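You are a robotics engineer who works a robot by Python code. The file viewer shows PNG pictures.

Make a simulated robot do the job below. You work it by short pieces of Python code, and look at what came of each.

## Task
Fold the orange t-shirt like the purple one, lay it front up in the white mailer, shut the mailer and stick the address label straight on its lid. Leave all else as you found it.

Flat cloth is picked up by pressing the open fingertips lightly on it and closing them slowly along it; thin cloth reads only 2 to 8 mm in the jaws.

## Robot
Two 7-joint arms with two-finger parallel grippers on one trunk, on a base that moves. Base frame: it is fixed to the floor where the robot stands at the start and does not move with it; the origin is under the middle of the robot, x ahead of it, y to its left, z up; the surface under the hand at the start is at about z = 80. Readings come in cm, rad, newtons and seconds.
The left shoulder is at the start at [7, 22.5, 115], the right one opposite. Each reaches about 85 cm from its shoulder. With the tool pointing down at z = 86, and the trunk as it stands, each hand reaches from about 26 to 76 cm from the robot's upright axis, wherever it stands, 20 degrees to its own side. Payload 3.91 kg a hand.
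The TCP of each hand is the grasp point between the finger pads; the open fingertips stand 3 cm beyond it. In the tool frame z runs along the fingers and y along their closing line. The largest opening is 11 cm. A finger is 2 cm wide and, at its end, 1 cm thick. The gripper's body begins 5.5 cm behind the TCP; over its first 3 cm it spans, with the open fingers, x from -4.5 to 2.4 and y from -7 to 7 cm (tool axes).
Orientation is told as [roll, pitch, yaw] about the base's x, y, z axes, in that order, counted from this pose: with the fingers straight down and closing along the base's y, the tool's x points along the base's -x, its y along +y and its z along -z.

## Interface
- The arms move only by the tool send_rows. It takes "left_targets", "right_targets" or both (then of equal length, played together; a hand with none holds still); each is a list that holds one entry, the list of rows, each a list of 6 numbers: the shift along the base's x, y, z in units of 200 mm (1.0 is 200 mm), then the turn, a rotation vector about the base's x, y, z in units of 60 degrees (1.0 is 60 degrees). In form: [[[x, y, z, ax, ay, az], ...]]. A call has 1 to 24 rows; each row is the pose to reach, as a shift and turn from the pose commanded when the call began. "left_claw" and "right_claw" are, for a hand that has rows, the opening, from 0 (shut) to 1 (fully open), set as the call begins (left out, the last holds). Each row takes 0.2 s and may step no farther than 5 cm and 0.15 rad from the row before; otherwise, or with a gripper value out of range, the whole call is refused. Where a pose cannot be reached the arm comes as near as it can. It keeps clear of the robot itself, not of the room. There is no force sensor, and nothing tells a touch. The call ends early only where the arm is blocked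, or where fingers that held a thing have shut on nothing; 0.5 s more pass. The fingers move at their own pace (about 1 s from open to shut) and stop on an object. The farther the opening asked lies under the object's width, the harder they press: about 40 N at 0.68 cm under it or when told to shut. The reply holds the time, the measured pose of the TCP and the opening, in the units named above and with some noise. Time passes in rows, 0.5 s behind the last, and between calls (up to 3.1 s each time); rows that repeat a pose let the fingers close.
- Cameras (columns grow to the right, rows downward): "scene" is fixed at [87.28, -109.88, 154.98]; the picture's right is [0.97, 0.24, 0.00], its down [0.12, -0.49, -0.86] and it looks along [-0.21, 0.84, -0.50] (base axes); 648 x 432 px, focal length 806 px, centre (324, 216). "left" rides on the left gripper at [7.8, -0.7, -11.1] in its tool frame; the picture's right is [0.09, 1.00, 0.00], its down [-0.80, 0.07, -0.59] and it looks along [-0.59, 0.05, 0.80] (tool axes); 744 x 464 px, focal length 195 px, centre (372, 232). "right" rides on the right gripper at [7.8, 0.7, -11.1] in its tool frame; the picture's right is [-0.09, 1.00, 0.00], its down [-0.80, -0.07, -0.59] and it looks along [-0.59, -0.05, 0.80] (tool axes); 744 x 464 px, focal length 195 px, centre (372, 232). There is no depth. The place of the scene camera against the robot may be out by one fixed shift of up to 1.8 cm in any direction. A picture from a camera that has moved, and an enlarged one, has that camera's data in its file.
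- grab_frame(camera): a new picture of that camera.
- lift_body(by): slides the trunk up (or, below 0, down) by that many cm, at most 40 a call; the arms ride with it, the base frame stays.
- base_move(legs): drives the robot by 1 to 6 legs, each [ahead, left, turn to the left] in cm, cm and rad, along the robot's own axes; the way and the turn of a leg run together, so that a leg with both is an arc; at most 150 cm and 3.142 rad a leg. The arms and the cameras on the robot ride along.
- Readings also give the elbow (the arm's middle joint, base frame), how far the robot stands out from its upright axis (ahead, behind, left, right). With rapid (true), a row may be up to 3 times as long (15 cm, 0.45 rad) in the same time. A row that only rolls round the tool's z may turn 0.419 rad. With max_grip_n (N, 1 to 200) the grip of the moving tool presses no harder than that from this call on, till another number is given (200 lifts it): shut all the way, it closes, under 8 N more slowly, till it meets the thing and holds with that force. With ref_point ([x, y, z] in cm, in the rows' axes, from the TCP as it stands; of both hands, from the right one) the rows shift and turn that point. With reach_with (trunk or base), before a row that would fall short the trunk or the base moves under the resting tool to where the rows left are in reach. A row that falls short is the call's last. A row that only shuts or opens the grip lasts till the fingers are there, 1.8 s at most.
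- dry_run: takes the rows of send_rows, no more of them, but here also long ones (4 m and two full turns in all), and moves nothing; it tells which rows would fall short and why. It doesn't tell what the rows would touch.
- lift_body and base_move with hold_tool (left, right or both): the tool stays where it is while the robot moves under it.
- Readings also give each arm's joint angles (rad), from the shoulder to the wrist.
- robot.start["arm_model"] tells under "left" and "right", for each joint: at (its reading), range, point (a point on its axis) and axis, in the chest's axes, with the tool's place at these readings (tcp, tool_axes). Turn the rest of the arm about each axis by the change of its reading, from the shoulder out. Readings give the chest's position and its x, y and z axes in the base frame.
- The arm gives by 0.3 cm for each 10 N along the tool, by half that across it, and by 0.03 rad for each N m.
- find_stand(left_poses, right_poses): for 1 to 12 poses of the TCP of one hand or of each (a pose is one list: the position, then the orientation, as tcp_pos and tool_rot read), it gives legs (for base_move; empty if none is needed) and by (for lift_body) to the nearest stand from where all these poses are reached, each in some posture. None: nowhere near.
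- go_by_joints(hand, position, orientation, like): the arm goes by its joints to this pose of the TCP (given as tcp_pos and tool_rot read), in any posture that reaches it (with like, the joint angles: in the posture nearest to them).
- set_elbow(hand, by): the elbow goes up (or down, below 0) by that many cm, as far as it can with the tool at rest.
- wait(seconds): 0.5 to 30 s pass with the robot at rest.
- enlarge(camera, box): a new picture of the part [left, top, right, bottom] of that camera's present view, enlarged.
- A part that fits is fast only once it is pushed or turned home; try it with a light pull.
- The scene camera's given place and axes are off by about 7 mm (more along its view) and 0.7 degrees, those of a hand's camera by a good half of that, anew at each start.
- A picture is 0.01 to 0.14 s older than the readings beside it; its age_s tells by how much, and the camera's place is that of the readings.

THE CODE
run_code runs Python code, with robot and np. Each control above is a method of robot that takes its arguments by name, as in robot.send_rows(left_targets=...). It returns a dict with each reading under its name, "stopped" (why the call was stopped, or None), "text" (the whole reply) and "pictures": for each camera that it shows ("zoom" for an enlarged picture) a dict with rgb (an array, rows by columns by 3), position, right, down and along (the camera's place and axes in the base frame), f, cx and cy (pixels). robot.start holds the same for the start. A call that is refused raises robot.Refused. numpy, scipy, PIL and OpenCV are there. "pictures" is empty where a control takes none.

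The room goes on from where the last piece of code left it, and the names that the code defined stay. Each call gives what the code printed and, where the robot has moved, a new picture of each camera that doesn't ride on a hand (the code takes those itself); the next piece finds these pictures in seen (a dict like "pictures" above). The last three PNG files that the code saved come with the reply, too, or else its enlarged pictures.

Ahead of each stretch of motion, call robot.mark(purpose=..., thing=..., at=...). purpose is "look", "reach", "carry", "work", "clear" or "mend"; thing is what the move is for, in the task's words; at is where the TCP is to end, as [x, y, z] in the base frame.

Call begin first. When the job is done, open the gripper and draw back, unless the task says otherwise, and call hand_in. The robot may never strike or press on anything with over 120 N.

Request:
begin()

```text
The code runs in /workdir/runs/start0.
clock: 0.0
left_tcp_pos: [37.31, 4.42, 111.25]
left_tool_rot: [0.0, 0.002, 0.002]
left_opening: 10.99
left_joint angles: [2.822, 0.284, -2.176, 1.998, -0.876, 1.007, -3.005]
left_elbow: [17.2, 29.4, 142.4]
right_tcp_pos: [42.16, -35.23, 102.95]
right_tool_rot: [0.002, 0.0, 0.0]
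right_opening: 10.99
right_joint angles: [-0.25, 2.306, 0.319, 1.972, -1.237, 0.635, 2.299]
right_elbow: [13.9, -44.4, 134.4]
trunk travel left (down, up): [-64.5, 29.5]
robot x, y, heading: [-0.01, 0.18, 0.003]
stands out: [47.0, 26.0, 36.0, 53.0]
chest position: [0.35, -0.15, 114.95]
chest axes: [[1.0, 0.0, -0.0031], [0.0, 1.0, 0.0013], [0.0031, -0.0013, 1.0]]
at 0 s; pictures: scene
```

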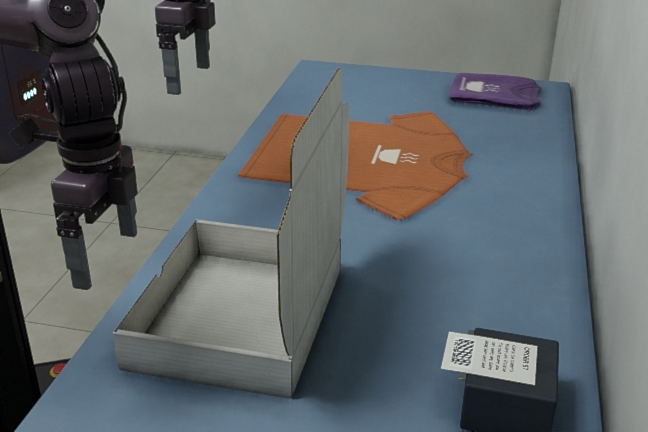

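```python
import numpy as np, cv2
from PIL import Image
print(robot.start.keys())
print(robot.start['text'])
def save(p,name,s=1):
    im=Image.fromarray(np.asarray(p['rgb']).astype(np.uint8))
    if s!=1: im=im.resize((int(im.width*s),int(im.height*s)),Image.LANCZOS)
    im.save(name)
L0=robot.grab_frame(camera='left')['pictures']['left']
R0=robot.grab_frame(camera='right')['pictures']['right']
S0=robot.grab_frame(camera='scene')['pictures']['scene']
save(L0,'l.png',2);save(R0,'r.png',2);save(S0,'s.png',2)
for p in (L0,R0,S0): print({k:v for k,v in p.items() if k!='rgb'})
print(robot.start['arm_model'])
```

```text
dict_keys(['stopped', 'text', 'clock', 'left_tcp_pos', 'left_tool_rot', 'left_opening', 'left_joint angles', 'left_elbow', 'right_tcp_pos', 'right_tool_rot', 'right_opening', 'right_joint angles', 'right_elbow', 'trunk travel left (down, up)', 'robot x, y, heading', 'stands out', 'chest position', 'chest axes', 'pictures', 'arm_model'])
clock: 0.0
left_tcp_pos: [37.31, 4.42, 111.25]
left_tool_rot: [0.0, 0.002, 0.002]
left_opening: 10.99
left_joint angles: [2.822, 0.284, -2.176, 1.998, -0.876, 1.007, -3.005]
left_elbow: [17.2, 29.4, 142.4]
right_tcp_pos: [42.16, -35.23, 102.95]
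right_tool_rot: [0.002, 0.0, 0.0]
right_opening: 10.99
right_joint angles: [-0.25, 2.306, 0.319, 1.972, -1.237, 0.635, 2.299]
right_elbow: [13.9, -44.4, 134.4]
trunk travel left (down, up): [-64.5, 29.5]
robot x, y, heading: [-0.01, 0.18, 0.003]
stands out: [47.0, 26.0, 36.0, 53.0]
chest position: [0.35, -0.15, 114.95]
chest axes: [[1.0, 0.0, -0.0031], [0.0, 1.0, 0.0013], [0.0031, -0.0013, 1.0]]
{'position': array([ 29.41,   3.65, 122.4 ]), 'right': array([-8.88e-02,  9.96e-01,  9.00e-04]), 'down': array([0.803 , 0.071 , 0.5917]), 'along': array([ 0.5893,  0.0533, -0.8061]), 'f': 195.2, 'cx': 372.0, 'cy': 232.0, 'age_s': 0.121}
{'position': array([ 34.42, -34.55, 114.21]), 'right': array([0.0885, 0.9961, 0.0016]), 'down': array([ 0.8021, -0.0722,  0.5928]), 'along': array([ 0.5906, -0.0511, -0.8053]), 'f': 195.2, 'cx': 372.0, 'cy': 232.0, 'age_s': 0.13}
{'position': array([  87.28, -109.88,  154.98]), 'right': array([0.9714, 0.2374, 0.    ]), 'down': array([ 0.1196, -0.4895, -0.8638]), 'along': array([-0.2051,  0.8391, -0.5039]), 'f': 806.1, 'cx': 324.0, 'cy': 216.0, 'age_s': 0.119}
{'left': {'at': [2.8229, 0.28501, -2.1766, 1.99893, -0.87598, 1.00688, -3.00493], 'range': [[-1.15192, 2.96706], [-0.40143, 2.56563], [-2.56563, 2.56563], [0.03491, 2.51327], [-1.46608, 1.46608], [-2.00713, 2.00713], [-3.00197, 3.00197]], 'point': [[6.65, 15.65, 0.02], [6.65, 22.65, 0.01], [9.33, 25.19, 8.22], [16.81, 29.54, 27.46], [30.23, 5.61, 19.5], [36.53, 4.74, 15.53], [36.56, 4.73, 10.03]], 'axis': [[0.0, -1.0, 0.0013], [-0.9506, 0.0004, 0.3103], [-0.2978, -0.2824, -0.9119], [0.7318, 0.5459, -0.408], [-0.5254, 0.0706, -0.8479], [0.1351, 0.9908, -0.0012], [-0.0049, 0.0019, 1.0]], 'slides': [False, False, False, False, False, False, False], 'tcp': [36.62, 4.71, -3.47], 'tool_axes': [[-1.0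, -0.0012, -0.0049], [-0.0012, 1.0, -0.0019], [0.0049, -0.0019, -1.0]]}, 'right': {'at': [-0.24941, 2.30471, 0.31922, 1.97135, -1.23674, 0.6346, 2.29825], 'range': [[-1.15192, 2.96706], [-0.40143, 2.56563], [-2.56563, 2.56563], [0.03491, 2.51327], [-1.46608, 1.46608], [-2.00713, 2.00713], [-3.00197, 3.00197]], 'point': [[6.65, -15.35, 0.06], [6.65, -22.35, 0.07], [8.12, -29.03, 5.92], [13.5, -44.18, 19.57], [38.41, -31.62, 13.38], [41.4, -34.95, 7.37], [41.44, -34.95, 1.87]], 'axis': [[0.0, -1.0, 0.0013], [-0.9698, 0.0003, 0.2439], [0.1634, -0.7417, 0.6505], [-0.1324, 0.6369, 0.7595], [0.5317, -0.601, 0.5968], [0.7468, 0.665, 0.0043], [0.0064, -0.0007, -1.0]], 'slides': [False, False, False, False, False, False, False], 'tcp': [41.53, -34.96, -11.63], 'tool_axes': [[-1.0, 0.0, -0.0064], [0.0, 1.0, -0.0007], [0.0064, -0.0007, -1.0]]}}
at 0 s; pictures: l.png, r.png, s.png
```

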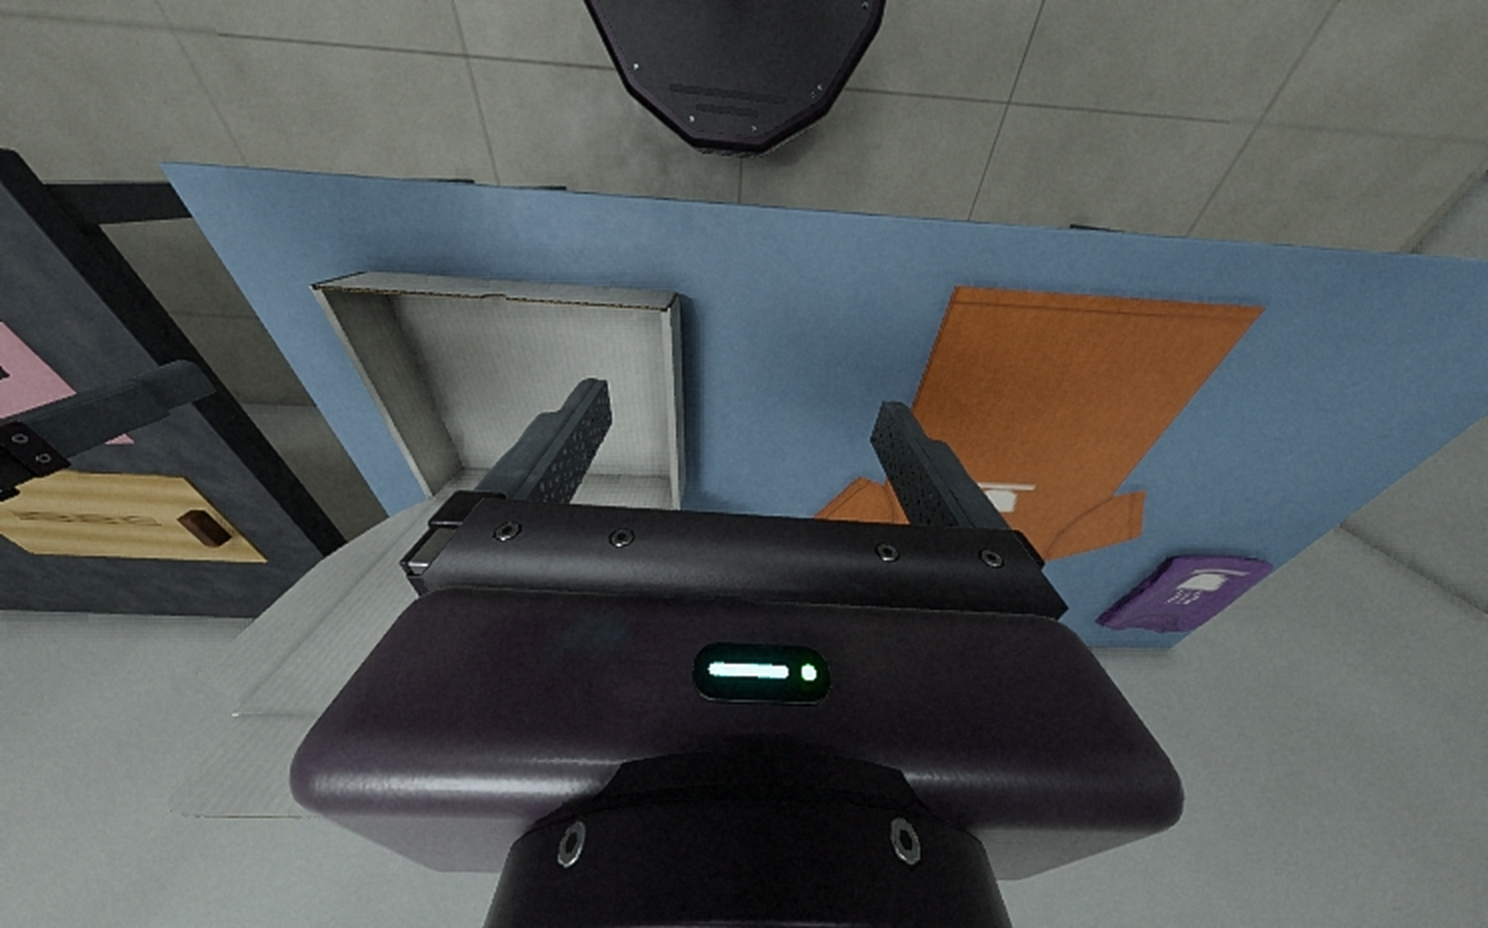

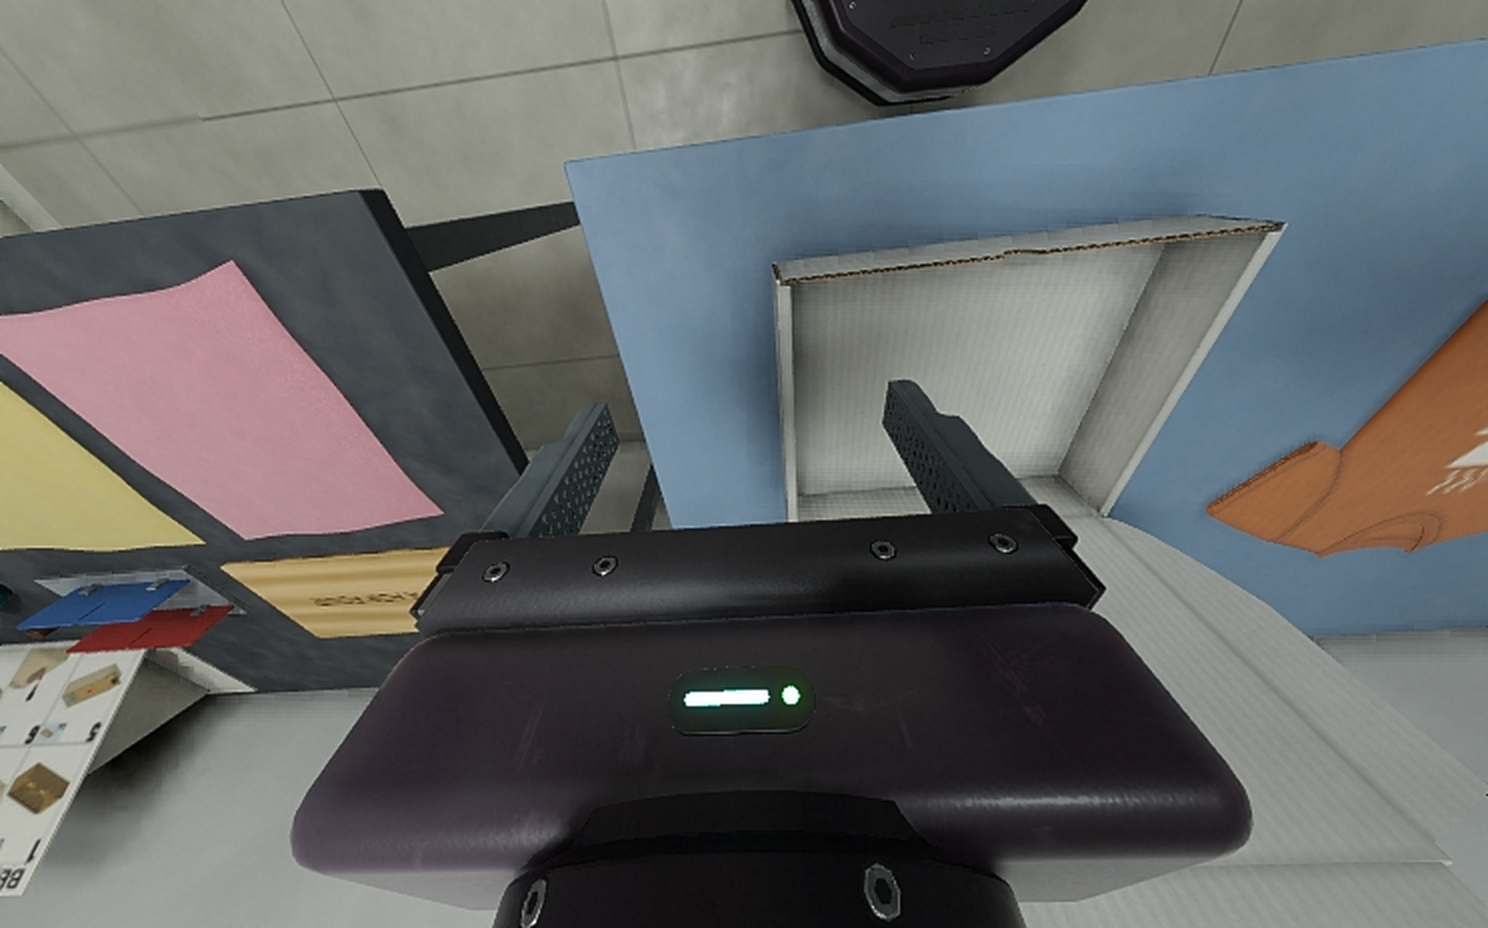

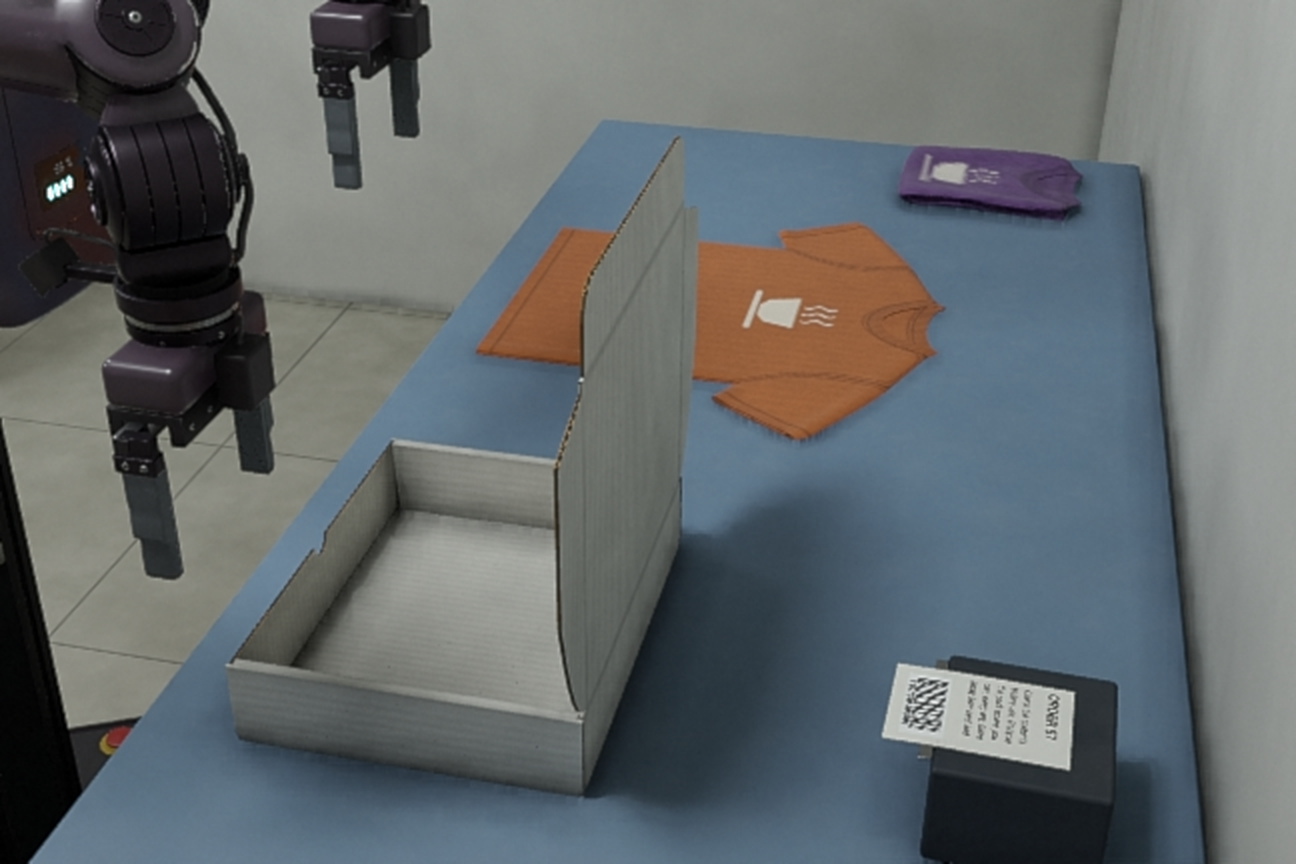

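```python
def zoom(cam,box,name,s=1):
    p=robot.enlarge(camera=cam,box=box)['pictures']['zoom']; save(p,name,s); return p
Zp=zoom('scene',[440,55,552,125],'a.png',2)
Zo=zoom('scene',[230,90,490,240],'b.png',2)
Zb=zoom('scene',[100,50,400,410],'c.png',2)
print(Zp['rgb'].shape,Zp['f'],Zp['cx'],Zp['cy'],Zb['rgb'].shape)
```

```text
(432, 648, 3) 4664.0 -671.1 945.0 (432, 648, 3)
at 0 s; pictures: a.png, b.png, c.png
```

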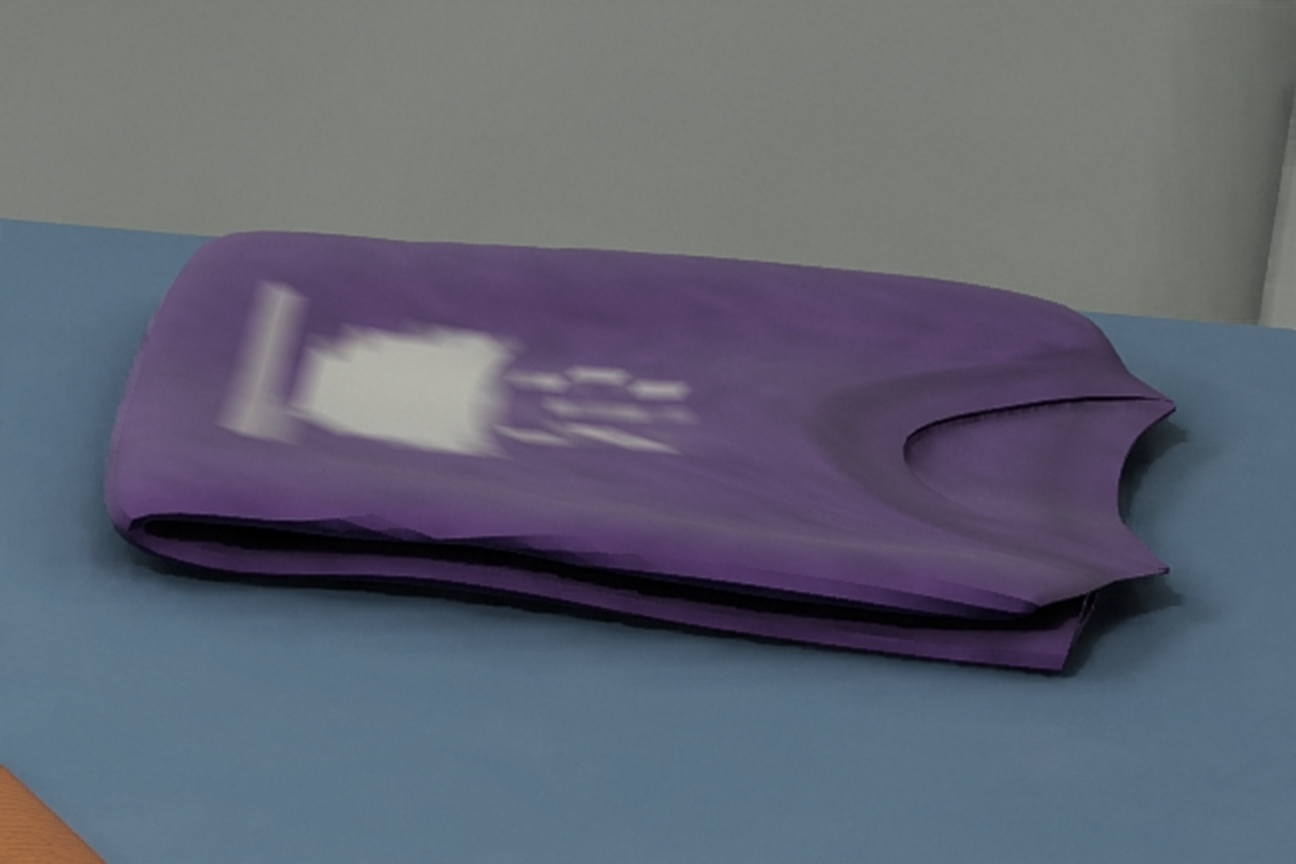

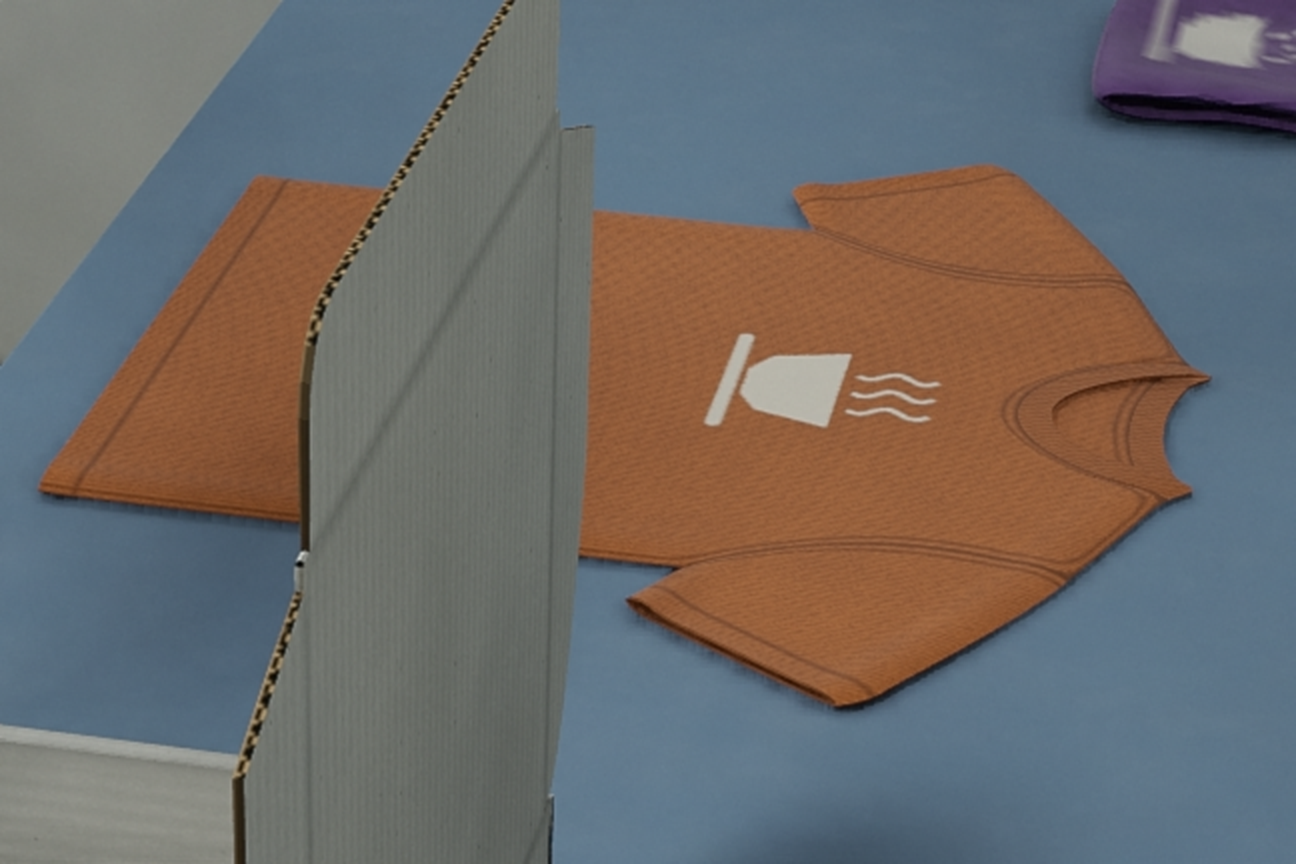

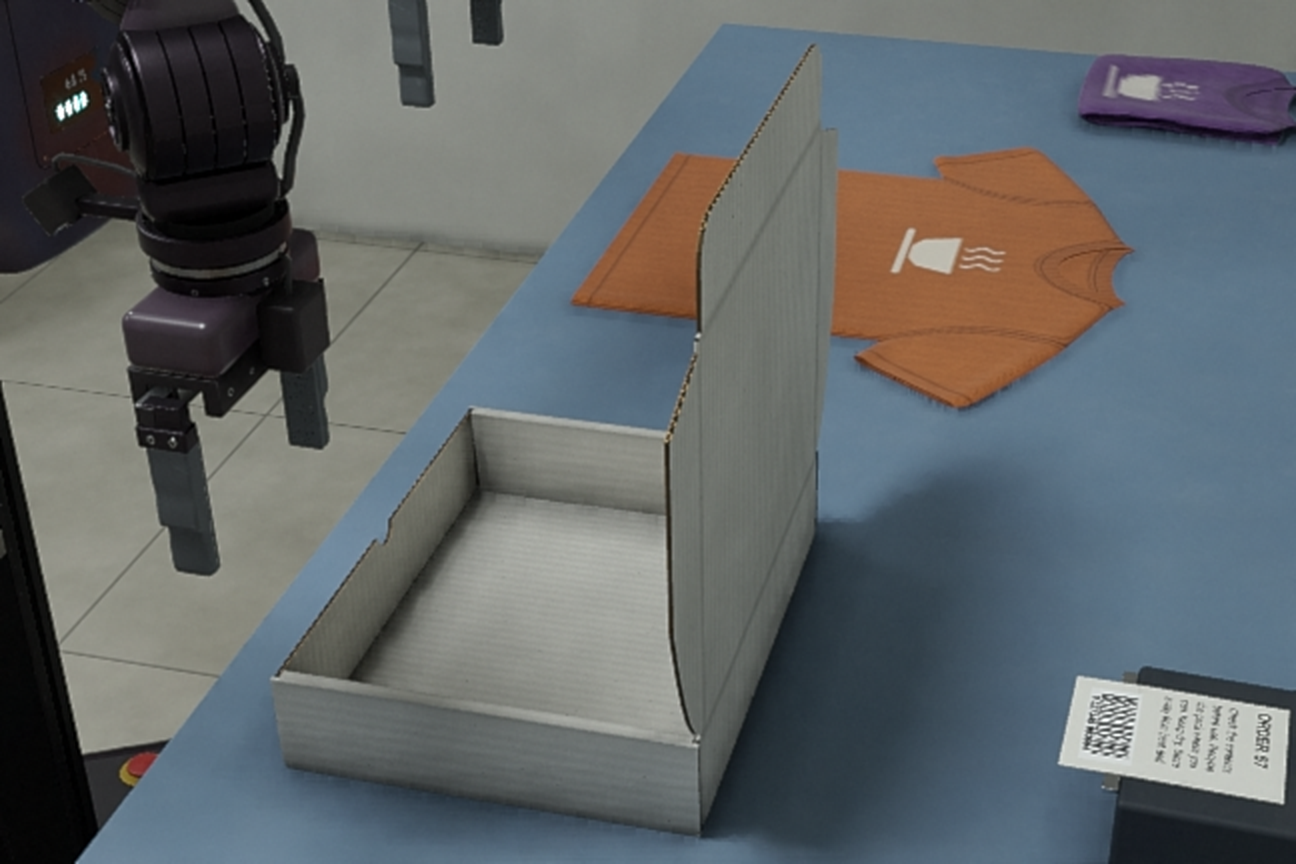

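```python
def ray(p,u,v):
    d=np.array(p['along'])+np.array(p['right'])*(u-p['cx'])/p['f']+np.array(p['down'])*(v-p['cy'])/p['f']
    return np.array(p['position'],float),d/np.linalg.norm(d)
def onz(p,u,v,z,s=1):
    o,d=ray(p,u/s,v/s); return o+d*(z-o[2])/d[2]
def onplane(p,u,v,ax,val,s=1):
    o,d=ray(p,u/s,v/s); return o+d*(val-o[ax])/d[ax]
def proj(p,X,s=1):
    X=np.array(X,float)-np.array(p['position']); z=X@np.array(p['along'])
    return np.array([p['cx']+p['f']*(X@np.array(p['right']))/z,p['cy']+p['f']*(X@np.array(p['down']))/z])*s
def tri(*obs):
    A=np.zeros((3,3));b=np.zeros(3);rs=[]
    for p,u,v,s in obs:
        o,d=ray(p,u/s,v/s);M=np.eye(3)-np.outer(d,d);A+=M;b+=M@o;rs.append((o,M))
    X=np.linalg.solve(A,b)
    return X.round(2),[round(float(np.linalg.norm(M@(X-o))),2) for o,M in rs]
np.set_printoptions(precision=2,suppress=True)
print('hem R',tri((L0,955,287,2),(Zo,40,488,2)))
print('hem L',tri((L0,1266,308,2),(Zo,256,178,2)))
print('sleeve R cuff low',tri((L0,863,477,2),(Zo,627,601,2),(R0,1316,442,2)))
print('sleeve R cuff up',tri((Zo,840,708,2),(R0,1207,511,2)))
print('sleeve L cuff low',tri((L0,1144,491,2),(Zo,795,187,2)))
print('sleeve L cuff up',tri((L0,1141,537,2),(Zo,990,165,2)))
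print('box front R top',tri((L0,313,287,2),(R0,776,264,2),(Zb,275,679,2)))
print('box front L top',tri((L0,675,295,2),(R0,1285,225,2),(Zb,472,408,2)))
print('table corner',tri((L0,161,162,2),(R0,565,162,2)))
for n,(u,v) in dict(hemR=(40,488),hemL=(256,178),pitR=(683,567),pitL=(812,231),cuffRlo=(627,601),cuffRhi=(840,708),cuffLlo=(795,187),cuffLhi=(995,165),shR=(1070,578),shL=(1125,280),neckR=(1191,493),neckL=(1211,378),neckback=(1165,430),neckfront=(1052,412),logo_lo=(728,380),logo_hi=(938,400)).items():
    print(n,onz(Zo,u,v,80.3,2))
for n,(u,v,z) in dict(bR=(120,535,81),bL=(225,235,82.5),tR=(1065,672,80.2),neckR=(1168,570,82),neckL=(1175,405,82),tL=(1080,310,82.5),logo=(262,360,83)).items():
    print(n,onz(Zp,u,v,z,2))
```

```text
hem R (array([36.38, 25.57, 80.38]), [0.04, 0.04])
hem L (array([35.56, 59.17, 79.84]), [0.05, 0.05])
sleeve R cuff low (array([61.35, 22.8 , 80.13]), [0.31, 0.26, 0.48])
sleeve R cuff up (array([70.46, 16.34, 80.59]), [0.34, 0.34])
sleeve L cuff low (array([60.5 , 64.16, 79.72]), [0.17, 0.17])
sleeve L cuff up (array([69.13, 69.71, 79.73]), [0.14, 0.14])
box front R top (array([ 39.56, -32.75,  86.3 ]), [0.73, 0.44, 0.3])
box front L top (array([38.93, -1.65, 86.15]), [0.72, 0.82, 0.12])
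table corner (array([ 32.66, -46.93,  79.47]), [0.18, 0.18])
hemR [36.35 25.77 80.3 ]
hemL [35.88 58.24 80.3 ]
pitR [62.79 25.39 80.3 ]
pitL [62.33 58.38 80.3 ]
cuffRlo [61.24 22.2  80.3 ]
cuffRhi [70.44 16.16 80.3 ]
cuffLlo [60.72 63.21 80.3 ]
cuffLhi [69.49 68.06 80.3 ]
shR [77.5  28.06 80.3 ]
shL [76.79 56.37 80.3 ]
neckR [81.43 36.34 80.3 ]
neckL [81.34 47.2  80.3 ]
neckback [79.9  41.78 80.3 ]
neckfront [75.16 42.34 80.3 ]
logo_lo [61.45 42.14 80.3 ]
logo_hi [70.37 42.34 80.3 ]
bR [73.56 75.34 81.  ]
bL [74.23 89.76 82.5 ]
tR [93.01 74.49 80.2 ]
neckR [94.81 76.03 82.  ]
neckL [94.85 85.54 82.  ]
tL [92.73 89.5  82.5 ]
logo [75.82 80.93 83.  ]
at 0 s; pictures: none, as the robot has not moved
```

```python
Zp2=zoom('left',[535,262,655,337],'a.png',2)
Zl=zoom('scene',[260,55,380,255],'b.png',2)
Zl2=zoom('scene',[240,220,380,410],'c.png',2)
```

```text
at 0 s; pictures: a.png, b.png, c.png
```

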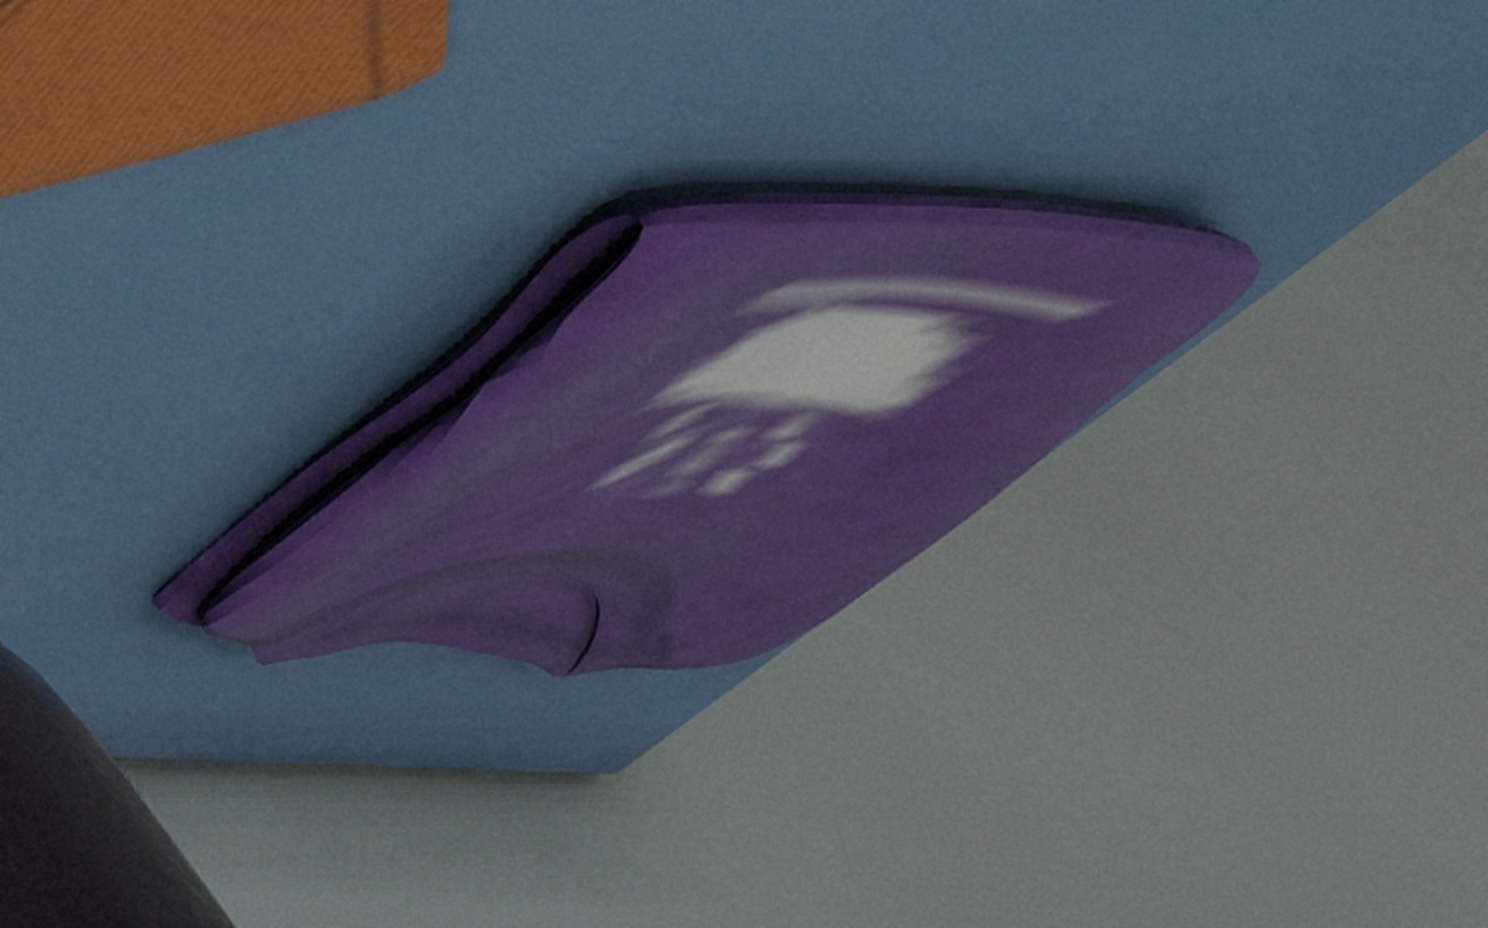

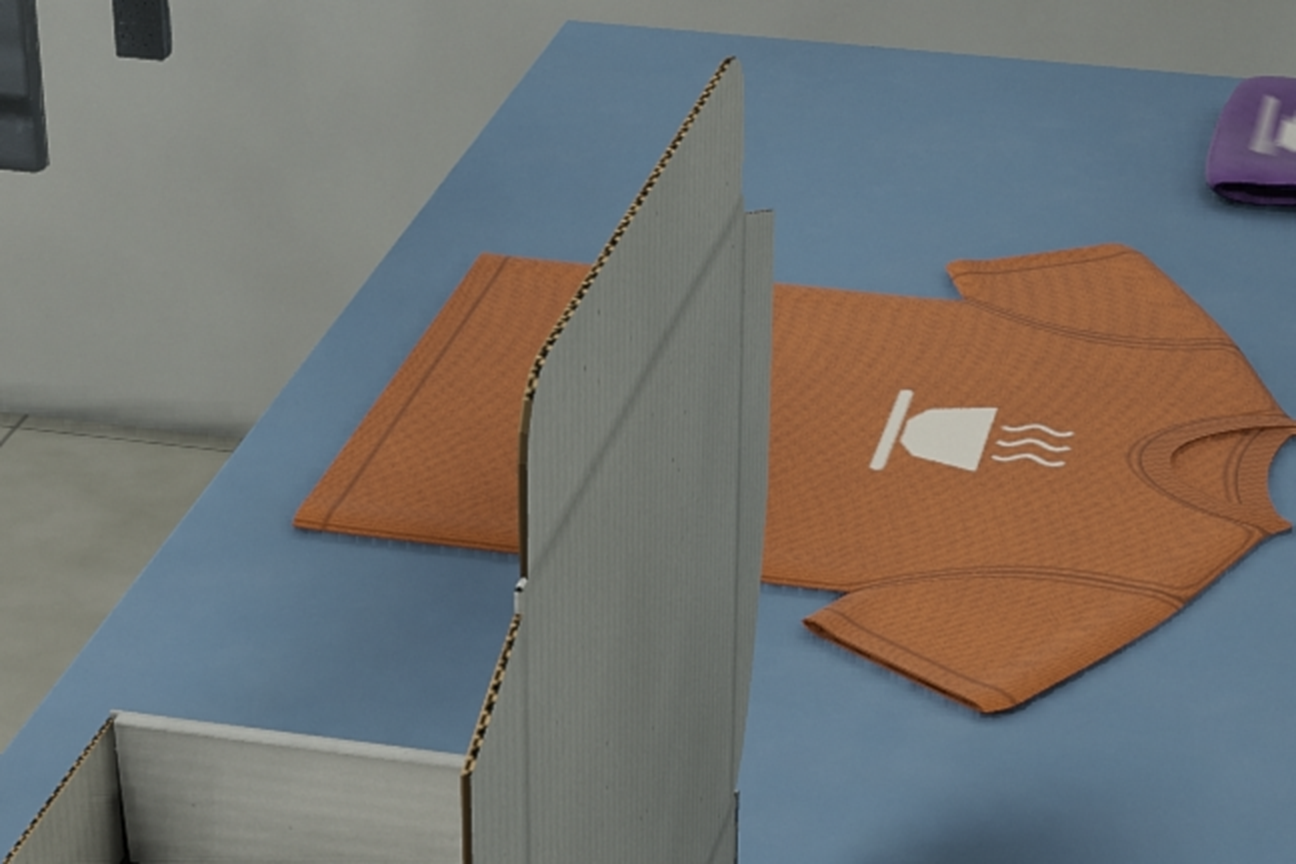

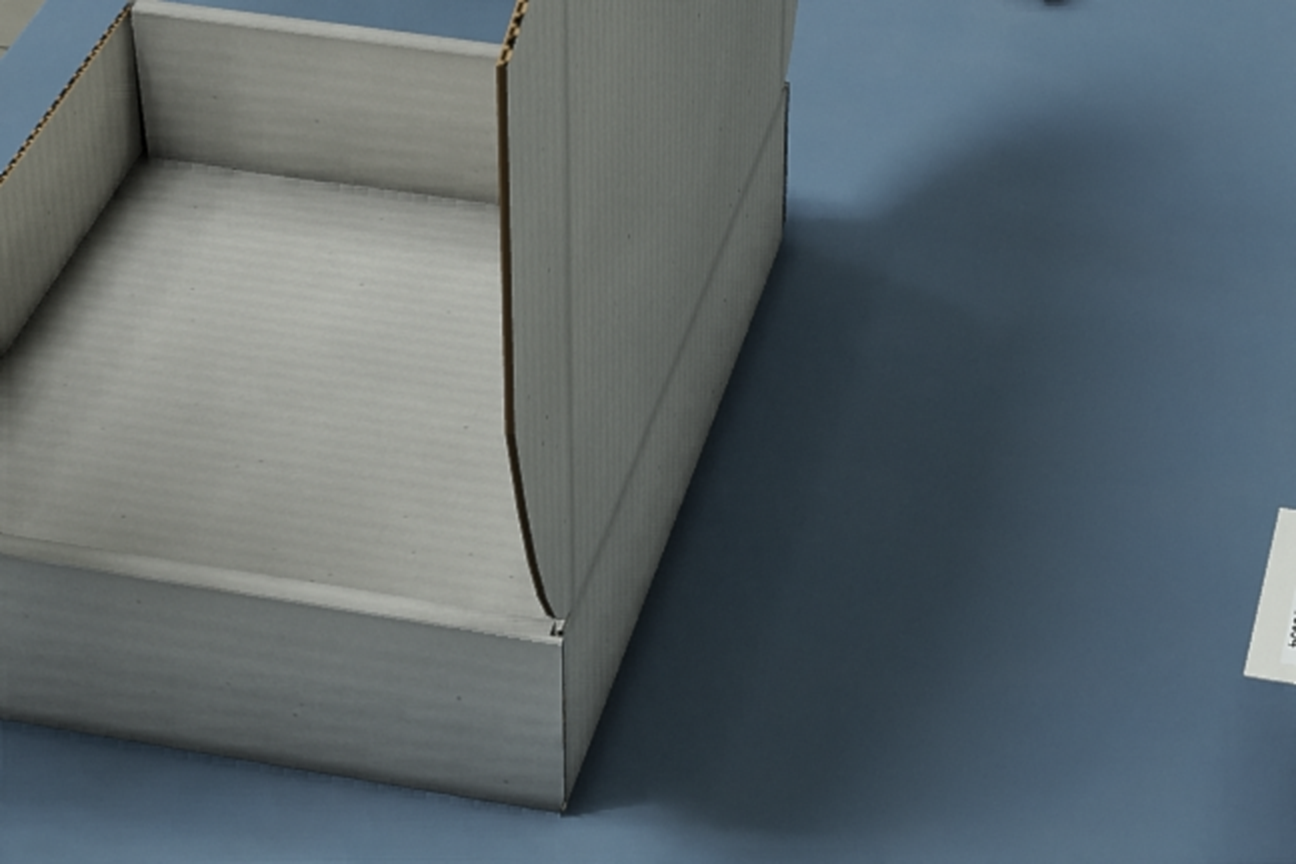

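```python
print('P neckR',tri((Zp2,260,662,2),(Zp,1168,572,2)))
print('P neckL',tri((Zp2,563,677,2),(Zp,1175,405,2)))
print('P hem corner R',tri((Zp2,153,601,2),(Zp,1063,672,2)))
print('P shoulder R',tri((Zp2,203,625,2),(Zp,1040,608,2)))
print('P fold R',tri((Zp2,642,222,2),(Zp,130,525,2)))
print('P fold L',tri((Zp2,1258,262,2),(Zp,228,236,2)))
print('P logo R',tri((Zp2,745,305,2),(Zp,258,440,2)))
print('P logo L',tri((Zp2,1100,308,2),(Zp,285,288,2)))
print('P neckfront',tri((Zp2,590,592,2),(Zp,905,450,2)))
print('shoulderL',onz(Zp2,790,640,81.5,2),onz(Zp,1085,312,81.5,2))
print('box back R bottom',onz(Zl2,565,812,80,2),'top',onz(Zl2,563,632,86.3,2))
print('box back L bottom',onz(Zl2,784,228,80,2),'top',onz(Zl2,788,85,86.3,2))
print('box front R bottom',onz(Zb,287,766,80,2),'top',onz(Zb,275,679,86.3,2))
print('box front L top',onz(Zb,472,408,86.3,2), 'inner bottom',onz(Zb,482,492,80.3,2))
print('back L top',tri((R0,1108,516,2),(Zl2,788,85,2)))
print('lid L top corner',tri((R0,1449,861,2),(Zl,745,208,2)))
print('lid R top corner',tri((L0,236,714,2),(Zl,522,583,2)))
for n,(u,v) in dict(tuckL=(730,58),lidL=(745,208),flapL=(774,210),lidR=(524,585),tuckR=(528,400),flapR=(466,772)).items():
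    print(n,[onplane(Zl,u,v,1,y,2) for y in ([-2.5,3] if n.endswith('L') else [-32,-37.5])])
print('table',onz(S0,603,120,80,2),onz(S0,1140,166,80,2),onz(S0,1205,860,80,2),onz(S0,30,862,80,2))
```

```text
P neckR (array([95.11, 82.69, 79.51]), [0.16, 0.16])
P neckL (array([95.17, 93.1 , 79.4 ]), [0.21, 0.21])
P hem corner R (array([93.12, 78.28, 78.84]), [0.17, 0.17])
P shoulder R (array([92.48, 78.6 , 80.06]), [0.14, 0.14])
P fold R (array([73.54, 78.37, 80.08]), [0.05, 0.05])
P fold L (array([73.85, 96.62, 79.95]), [0.04, 0.04])
P logo R (array([75.82, 82.52, 80.67]), [0.08, 0.08])
P logo L (array([75.48, 92.94, 80.31]), [0.09, 0.09])
P neckfront (array([89.5 , 88.92, 79.78]), [0.57, 0.57])
shoulderL [89.75 94.62 81.5 ] [92.91 92.15 81.5 ]
box back R bottom [ 64.04 -32.84  80.  ] top [ 63.94 -32.26  86.3 ]
box back L bottom [63.54 -1.67 80.  ] top [63.68 -1.93 86.3 ]
box front R bottom [ 39.16 -32.9   80.  ] top [ 39.24 -32.77  86.3 ]
box front L top [38.9  -1.87 86.3 ] inner bottom [39.69 -3.25 80.3 ]
back L top (array([63.77, -1.99, 86.67]), [0.28, 0.28])
lid L top corner (array([ 63.92,  -3.09, 110.33]), [0.13, 0.13])
lid R top corner (array([ 63.9 , -30.31, 110.23]), [0.07, 0.07])
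tuckL [array([ 63.24,  -2.5 , 115.19]), array([ 62.01,   3.  , 113.16])]
lidL [array([ 63.81,  -2.5 , 109.94]), array([ 62.61,   3.  , 107.64])]
flapL [array([ 64.81,  -2.5 , 109.97]), array([ 63.66,   3.  , 107.66])]
lidR [array([ 64.4 , -32.  , 111.07]), array([ 66.01, -37.5 , 114.17])]
tuckR [array([ 64.62, -32.  , 116.49]), array([ 66.22, -37.5 , 119.21])]
flapR [array([ 62.62, -32.  , 105.  ]), array([ 64.36, -37.5 , 108.53])]
table [30.42 96.58 80.  ] [102.14  96.01  80.  ] [103.87 -28.97  80.  ] [ 31.57 -46.82  80.  ]
at 0 s; pictures: none, as the robot has not moved
```

```python
Zlab=zoom('scene',[425,315,575,432],'a.png',2)
Zr=zoom('right',[500,230,744,464],'b.png',2)
Zr2=zoom('left',[60,220,300,440],'c.png',2)
```

```text
at 0 s; pictures: a.png, b.png, c.png
```

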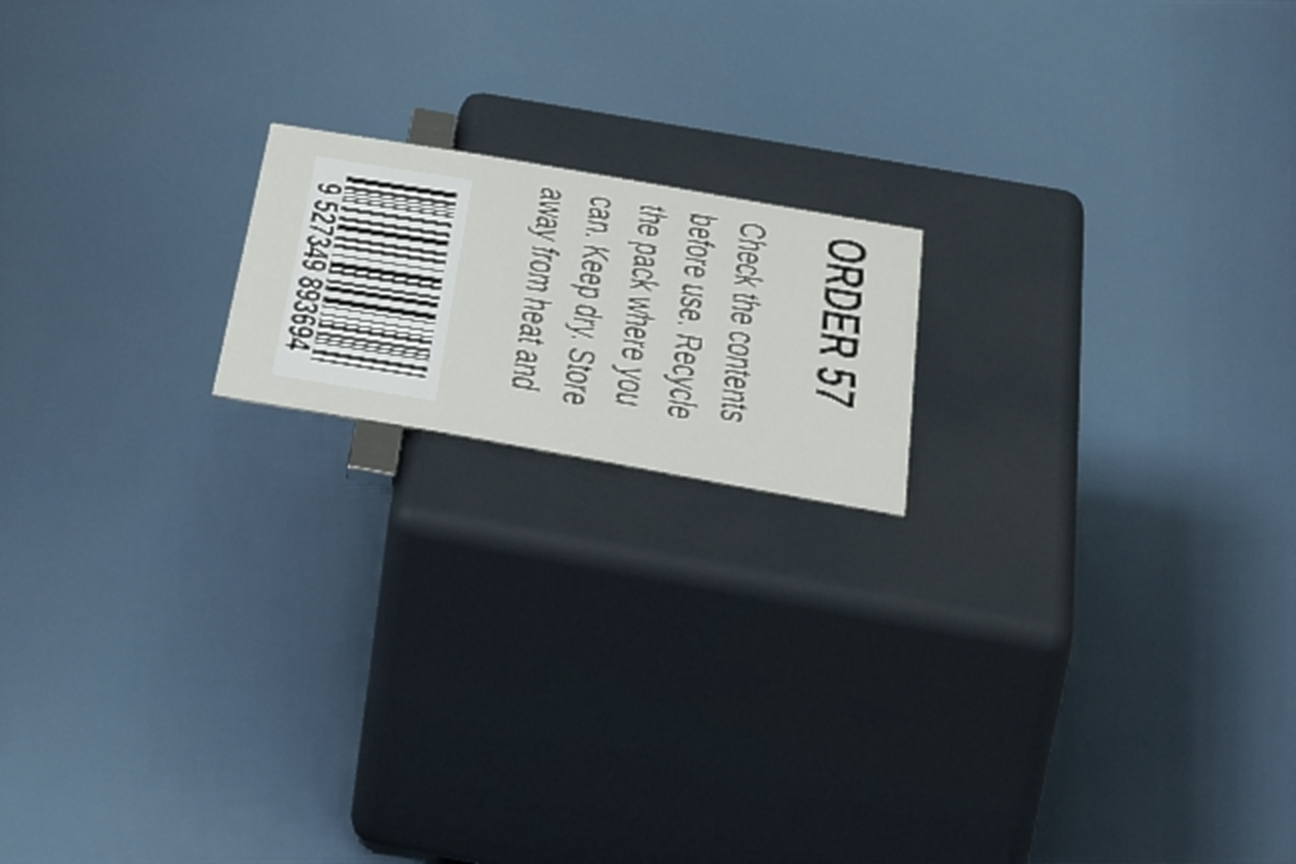

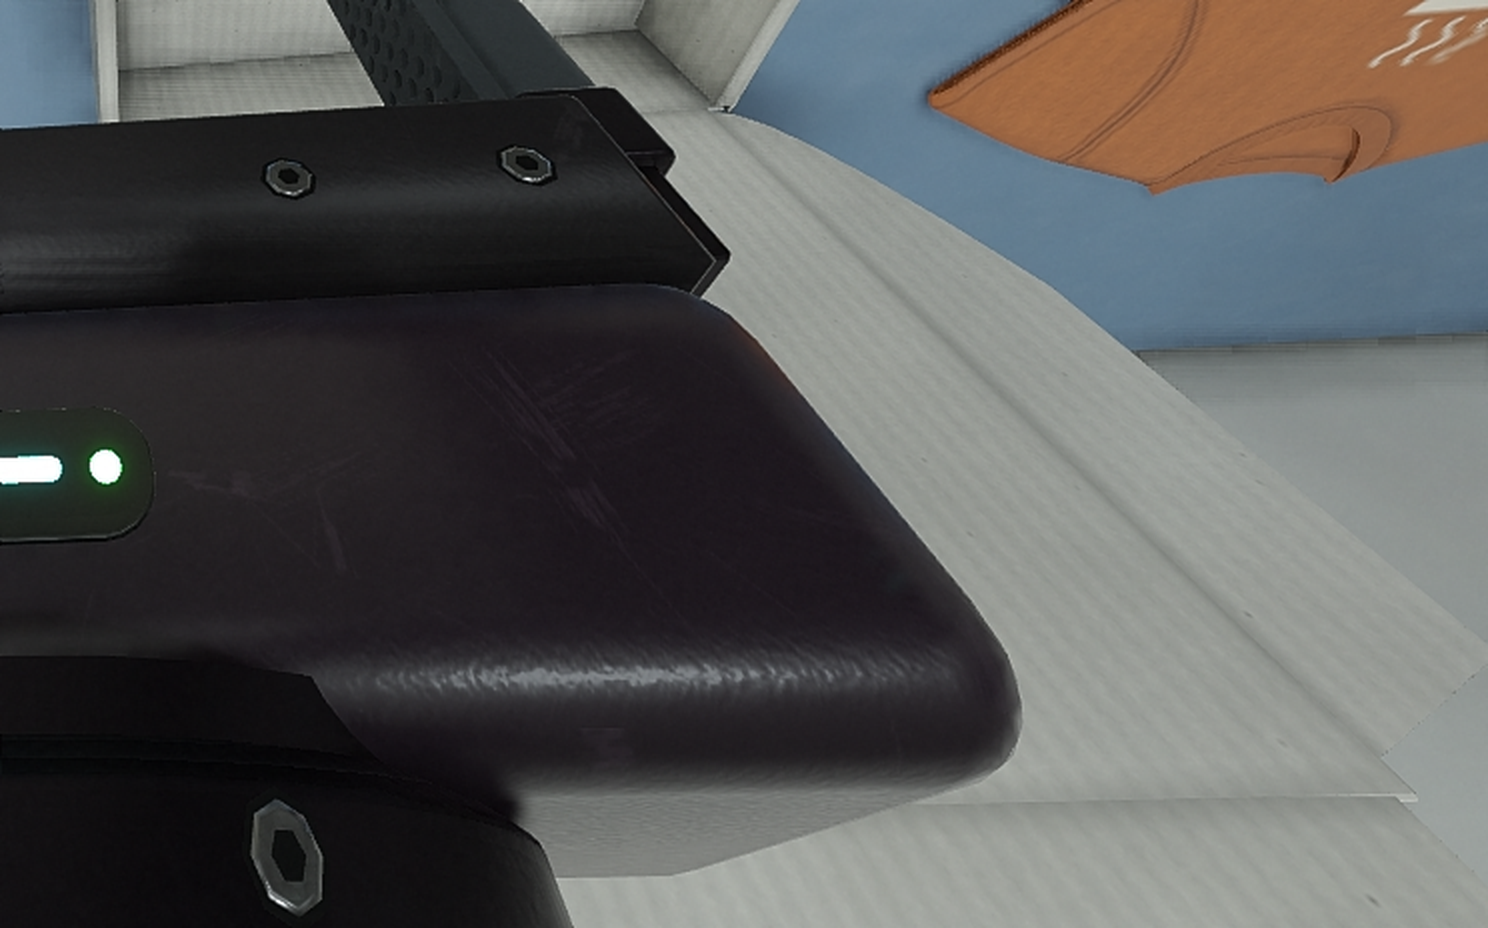

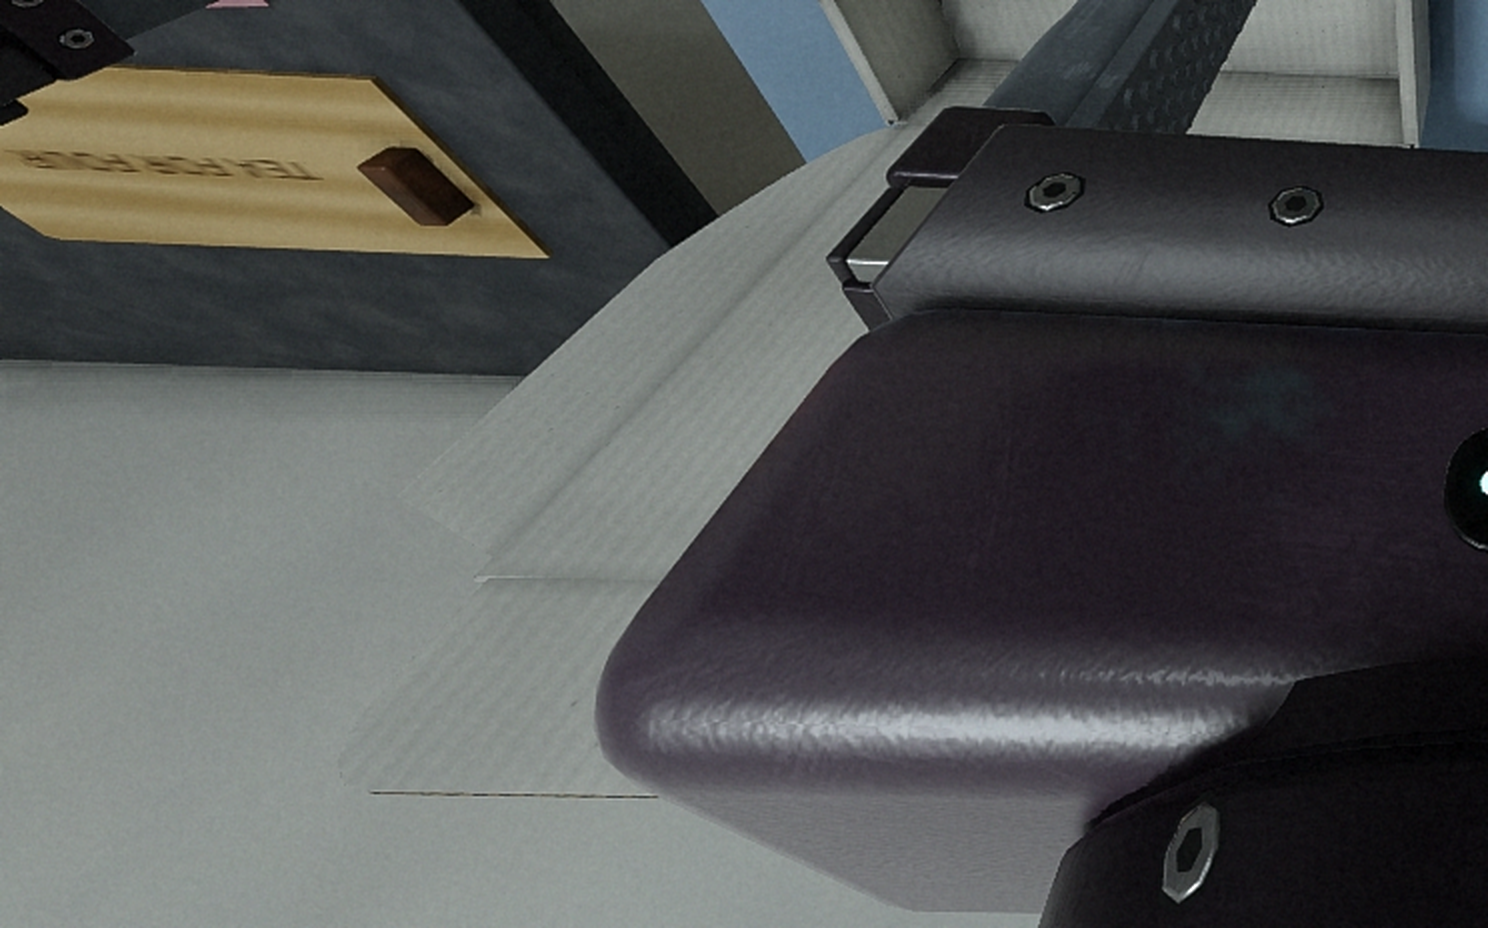

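```python
import time
Zh=zoom('left',[465,125,545,175],'a.png',2)
Zh2=zoom('scene',[340,170,448,242],'b.png',2)
Zh3=zoom('scene',[228,140,336,212],'c.png',2)
for z in (10,20,30): print(z,onz(L0,735,153,z,2),onz(L0,620,80,z,2),onz(L0,850,90,z,2))
print('table edge',[onz(L0,u,v,80,2) for u,v in ((161,162),(740,204),(1487,260))],[onz(R0,u,v,80,2) for u,v in ((565,162),(1000,104),(1487,38))])
print('legs',[onz(L0,u,v,0,2) for u,v in ((1072,226),(1115,229),(565,186),(470,180))])
```

```text
10 [25.16  1.34 10.  ] [ 15.46 -23.3   10.  ] [12.7  24.59 10.  ]
20 [25.54  1.55 20.  ] [ 16.7 -20.9  20. ] [14.19 22.73 20.  ]
30 [25.91  1.75 30.  ] [ 17.94 -18.5   30.  ] [15.67 20.86 30.  ]
table edge [array([ 32.79, -46.25,  80.  ]), array([31.37,  3.5 , 80.  ]), array([29.44, 76.44, 80.  ])] [array([ 32.51, -46.78,  80.  ]), array([ 32.12, -17.62,  80.  ]), array([31.68, 10.86, 80.  ])]
legs [array([32.05, 92.54,  0.  ]), array([ 31.68, 104.51,   0.  ]), array([ 35.21, -41.6 ,   0.  ]), array([ 36.09, -65.35,   0.  ])]
at 0 s; pictures: a.png, b.png, c.png
```

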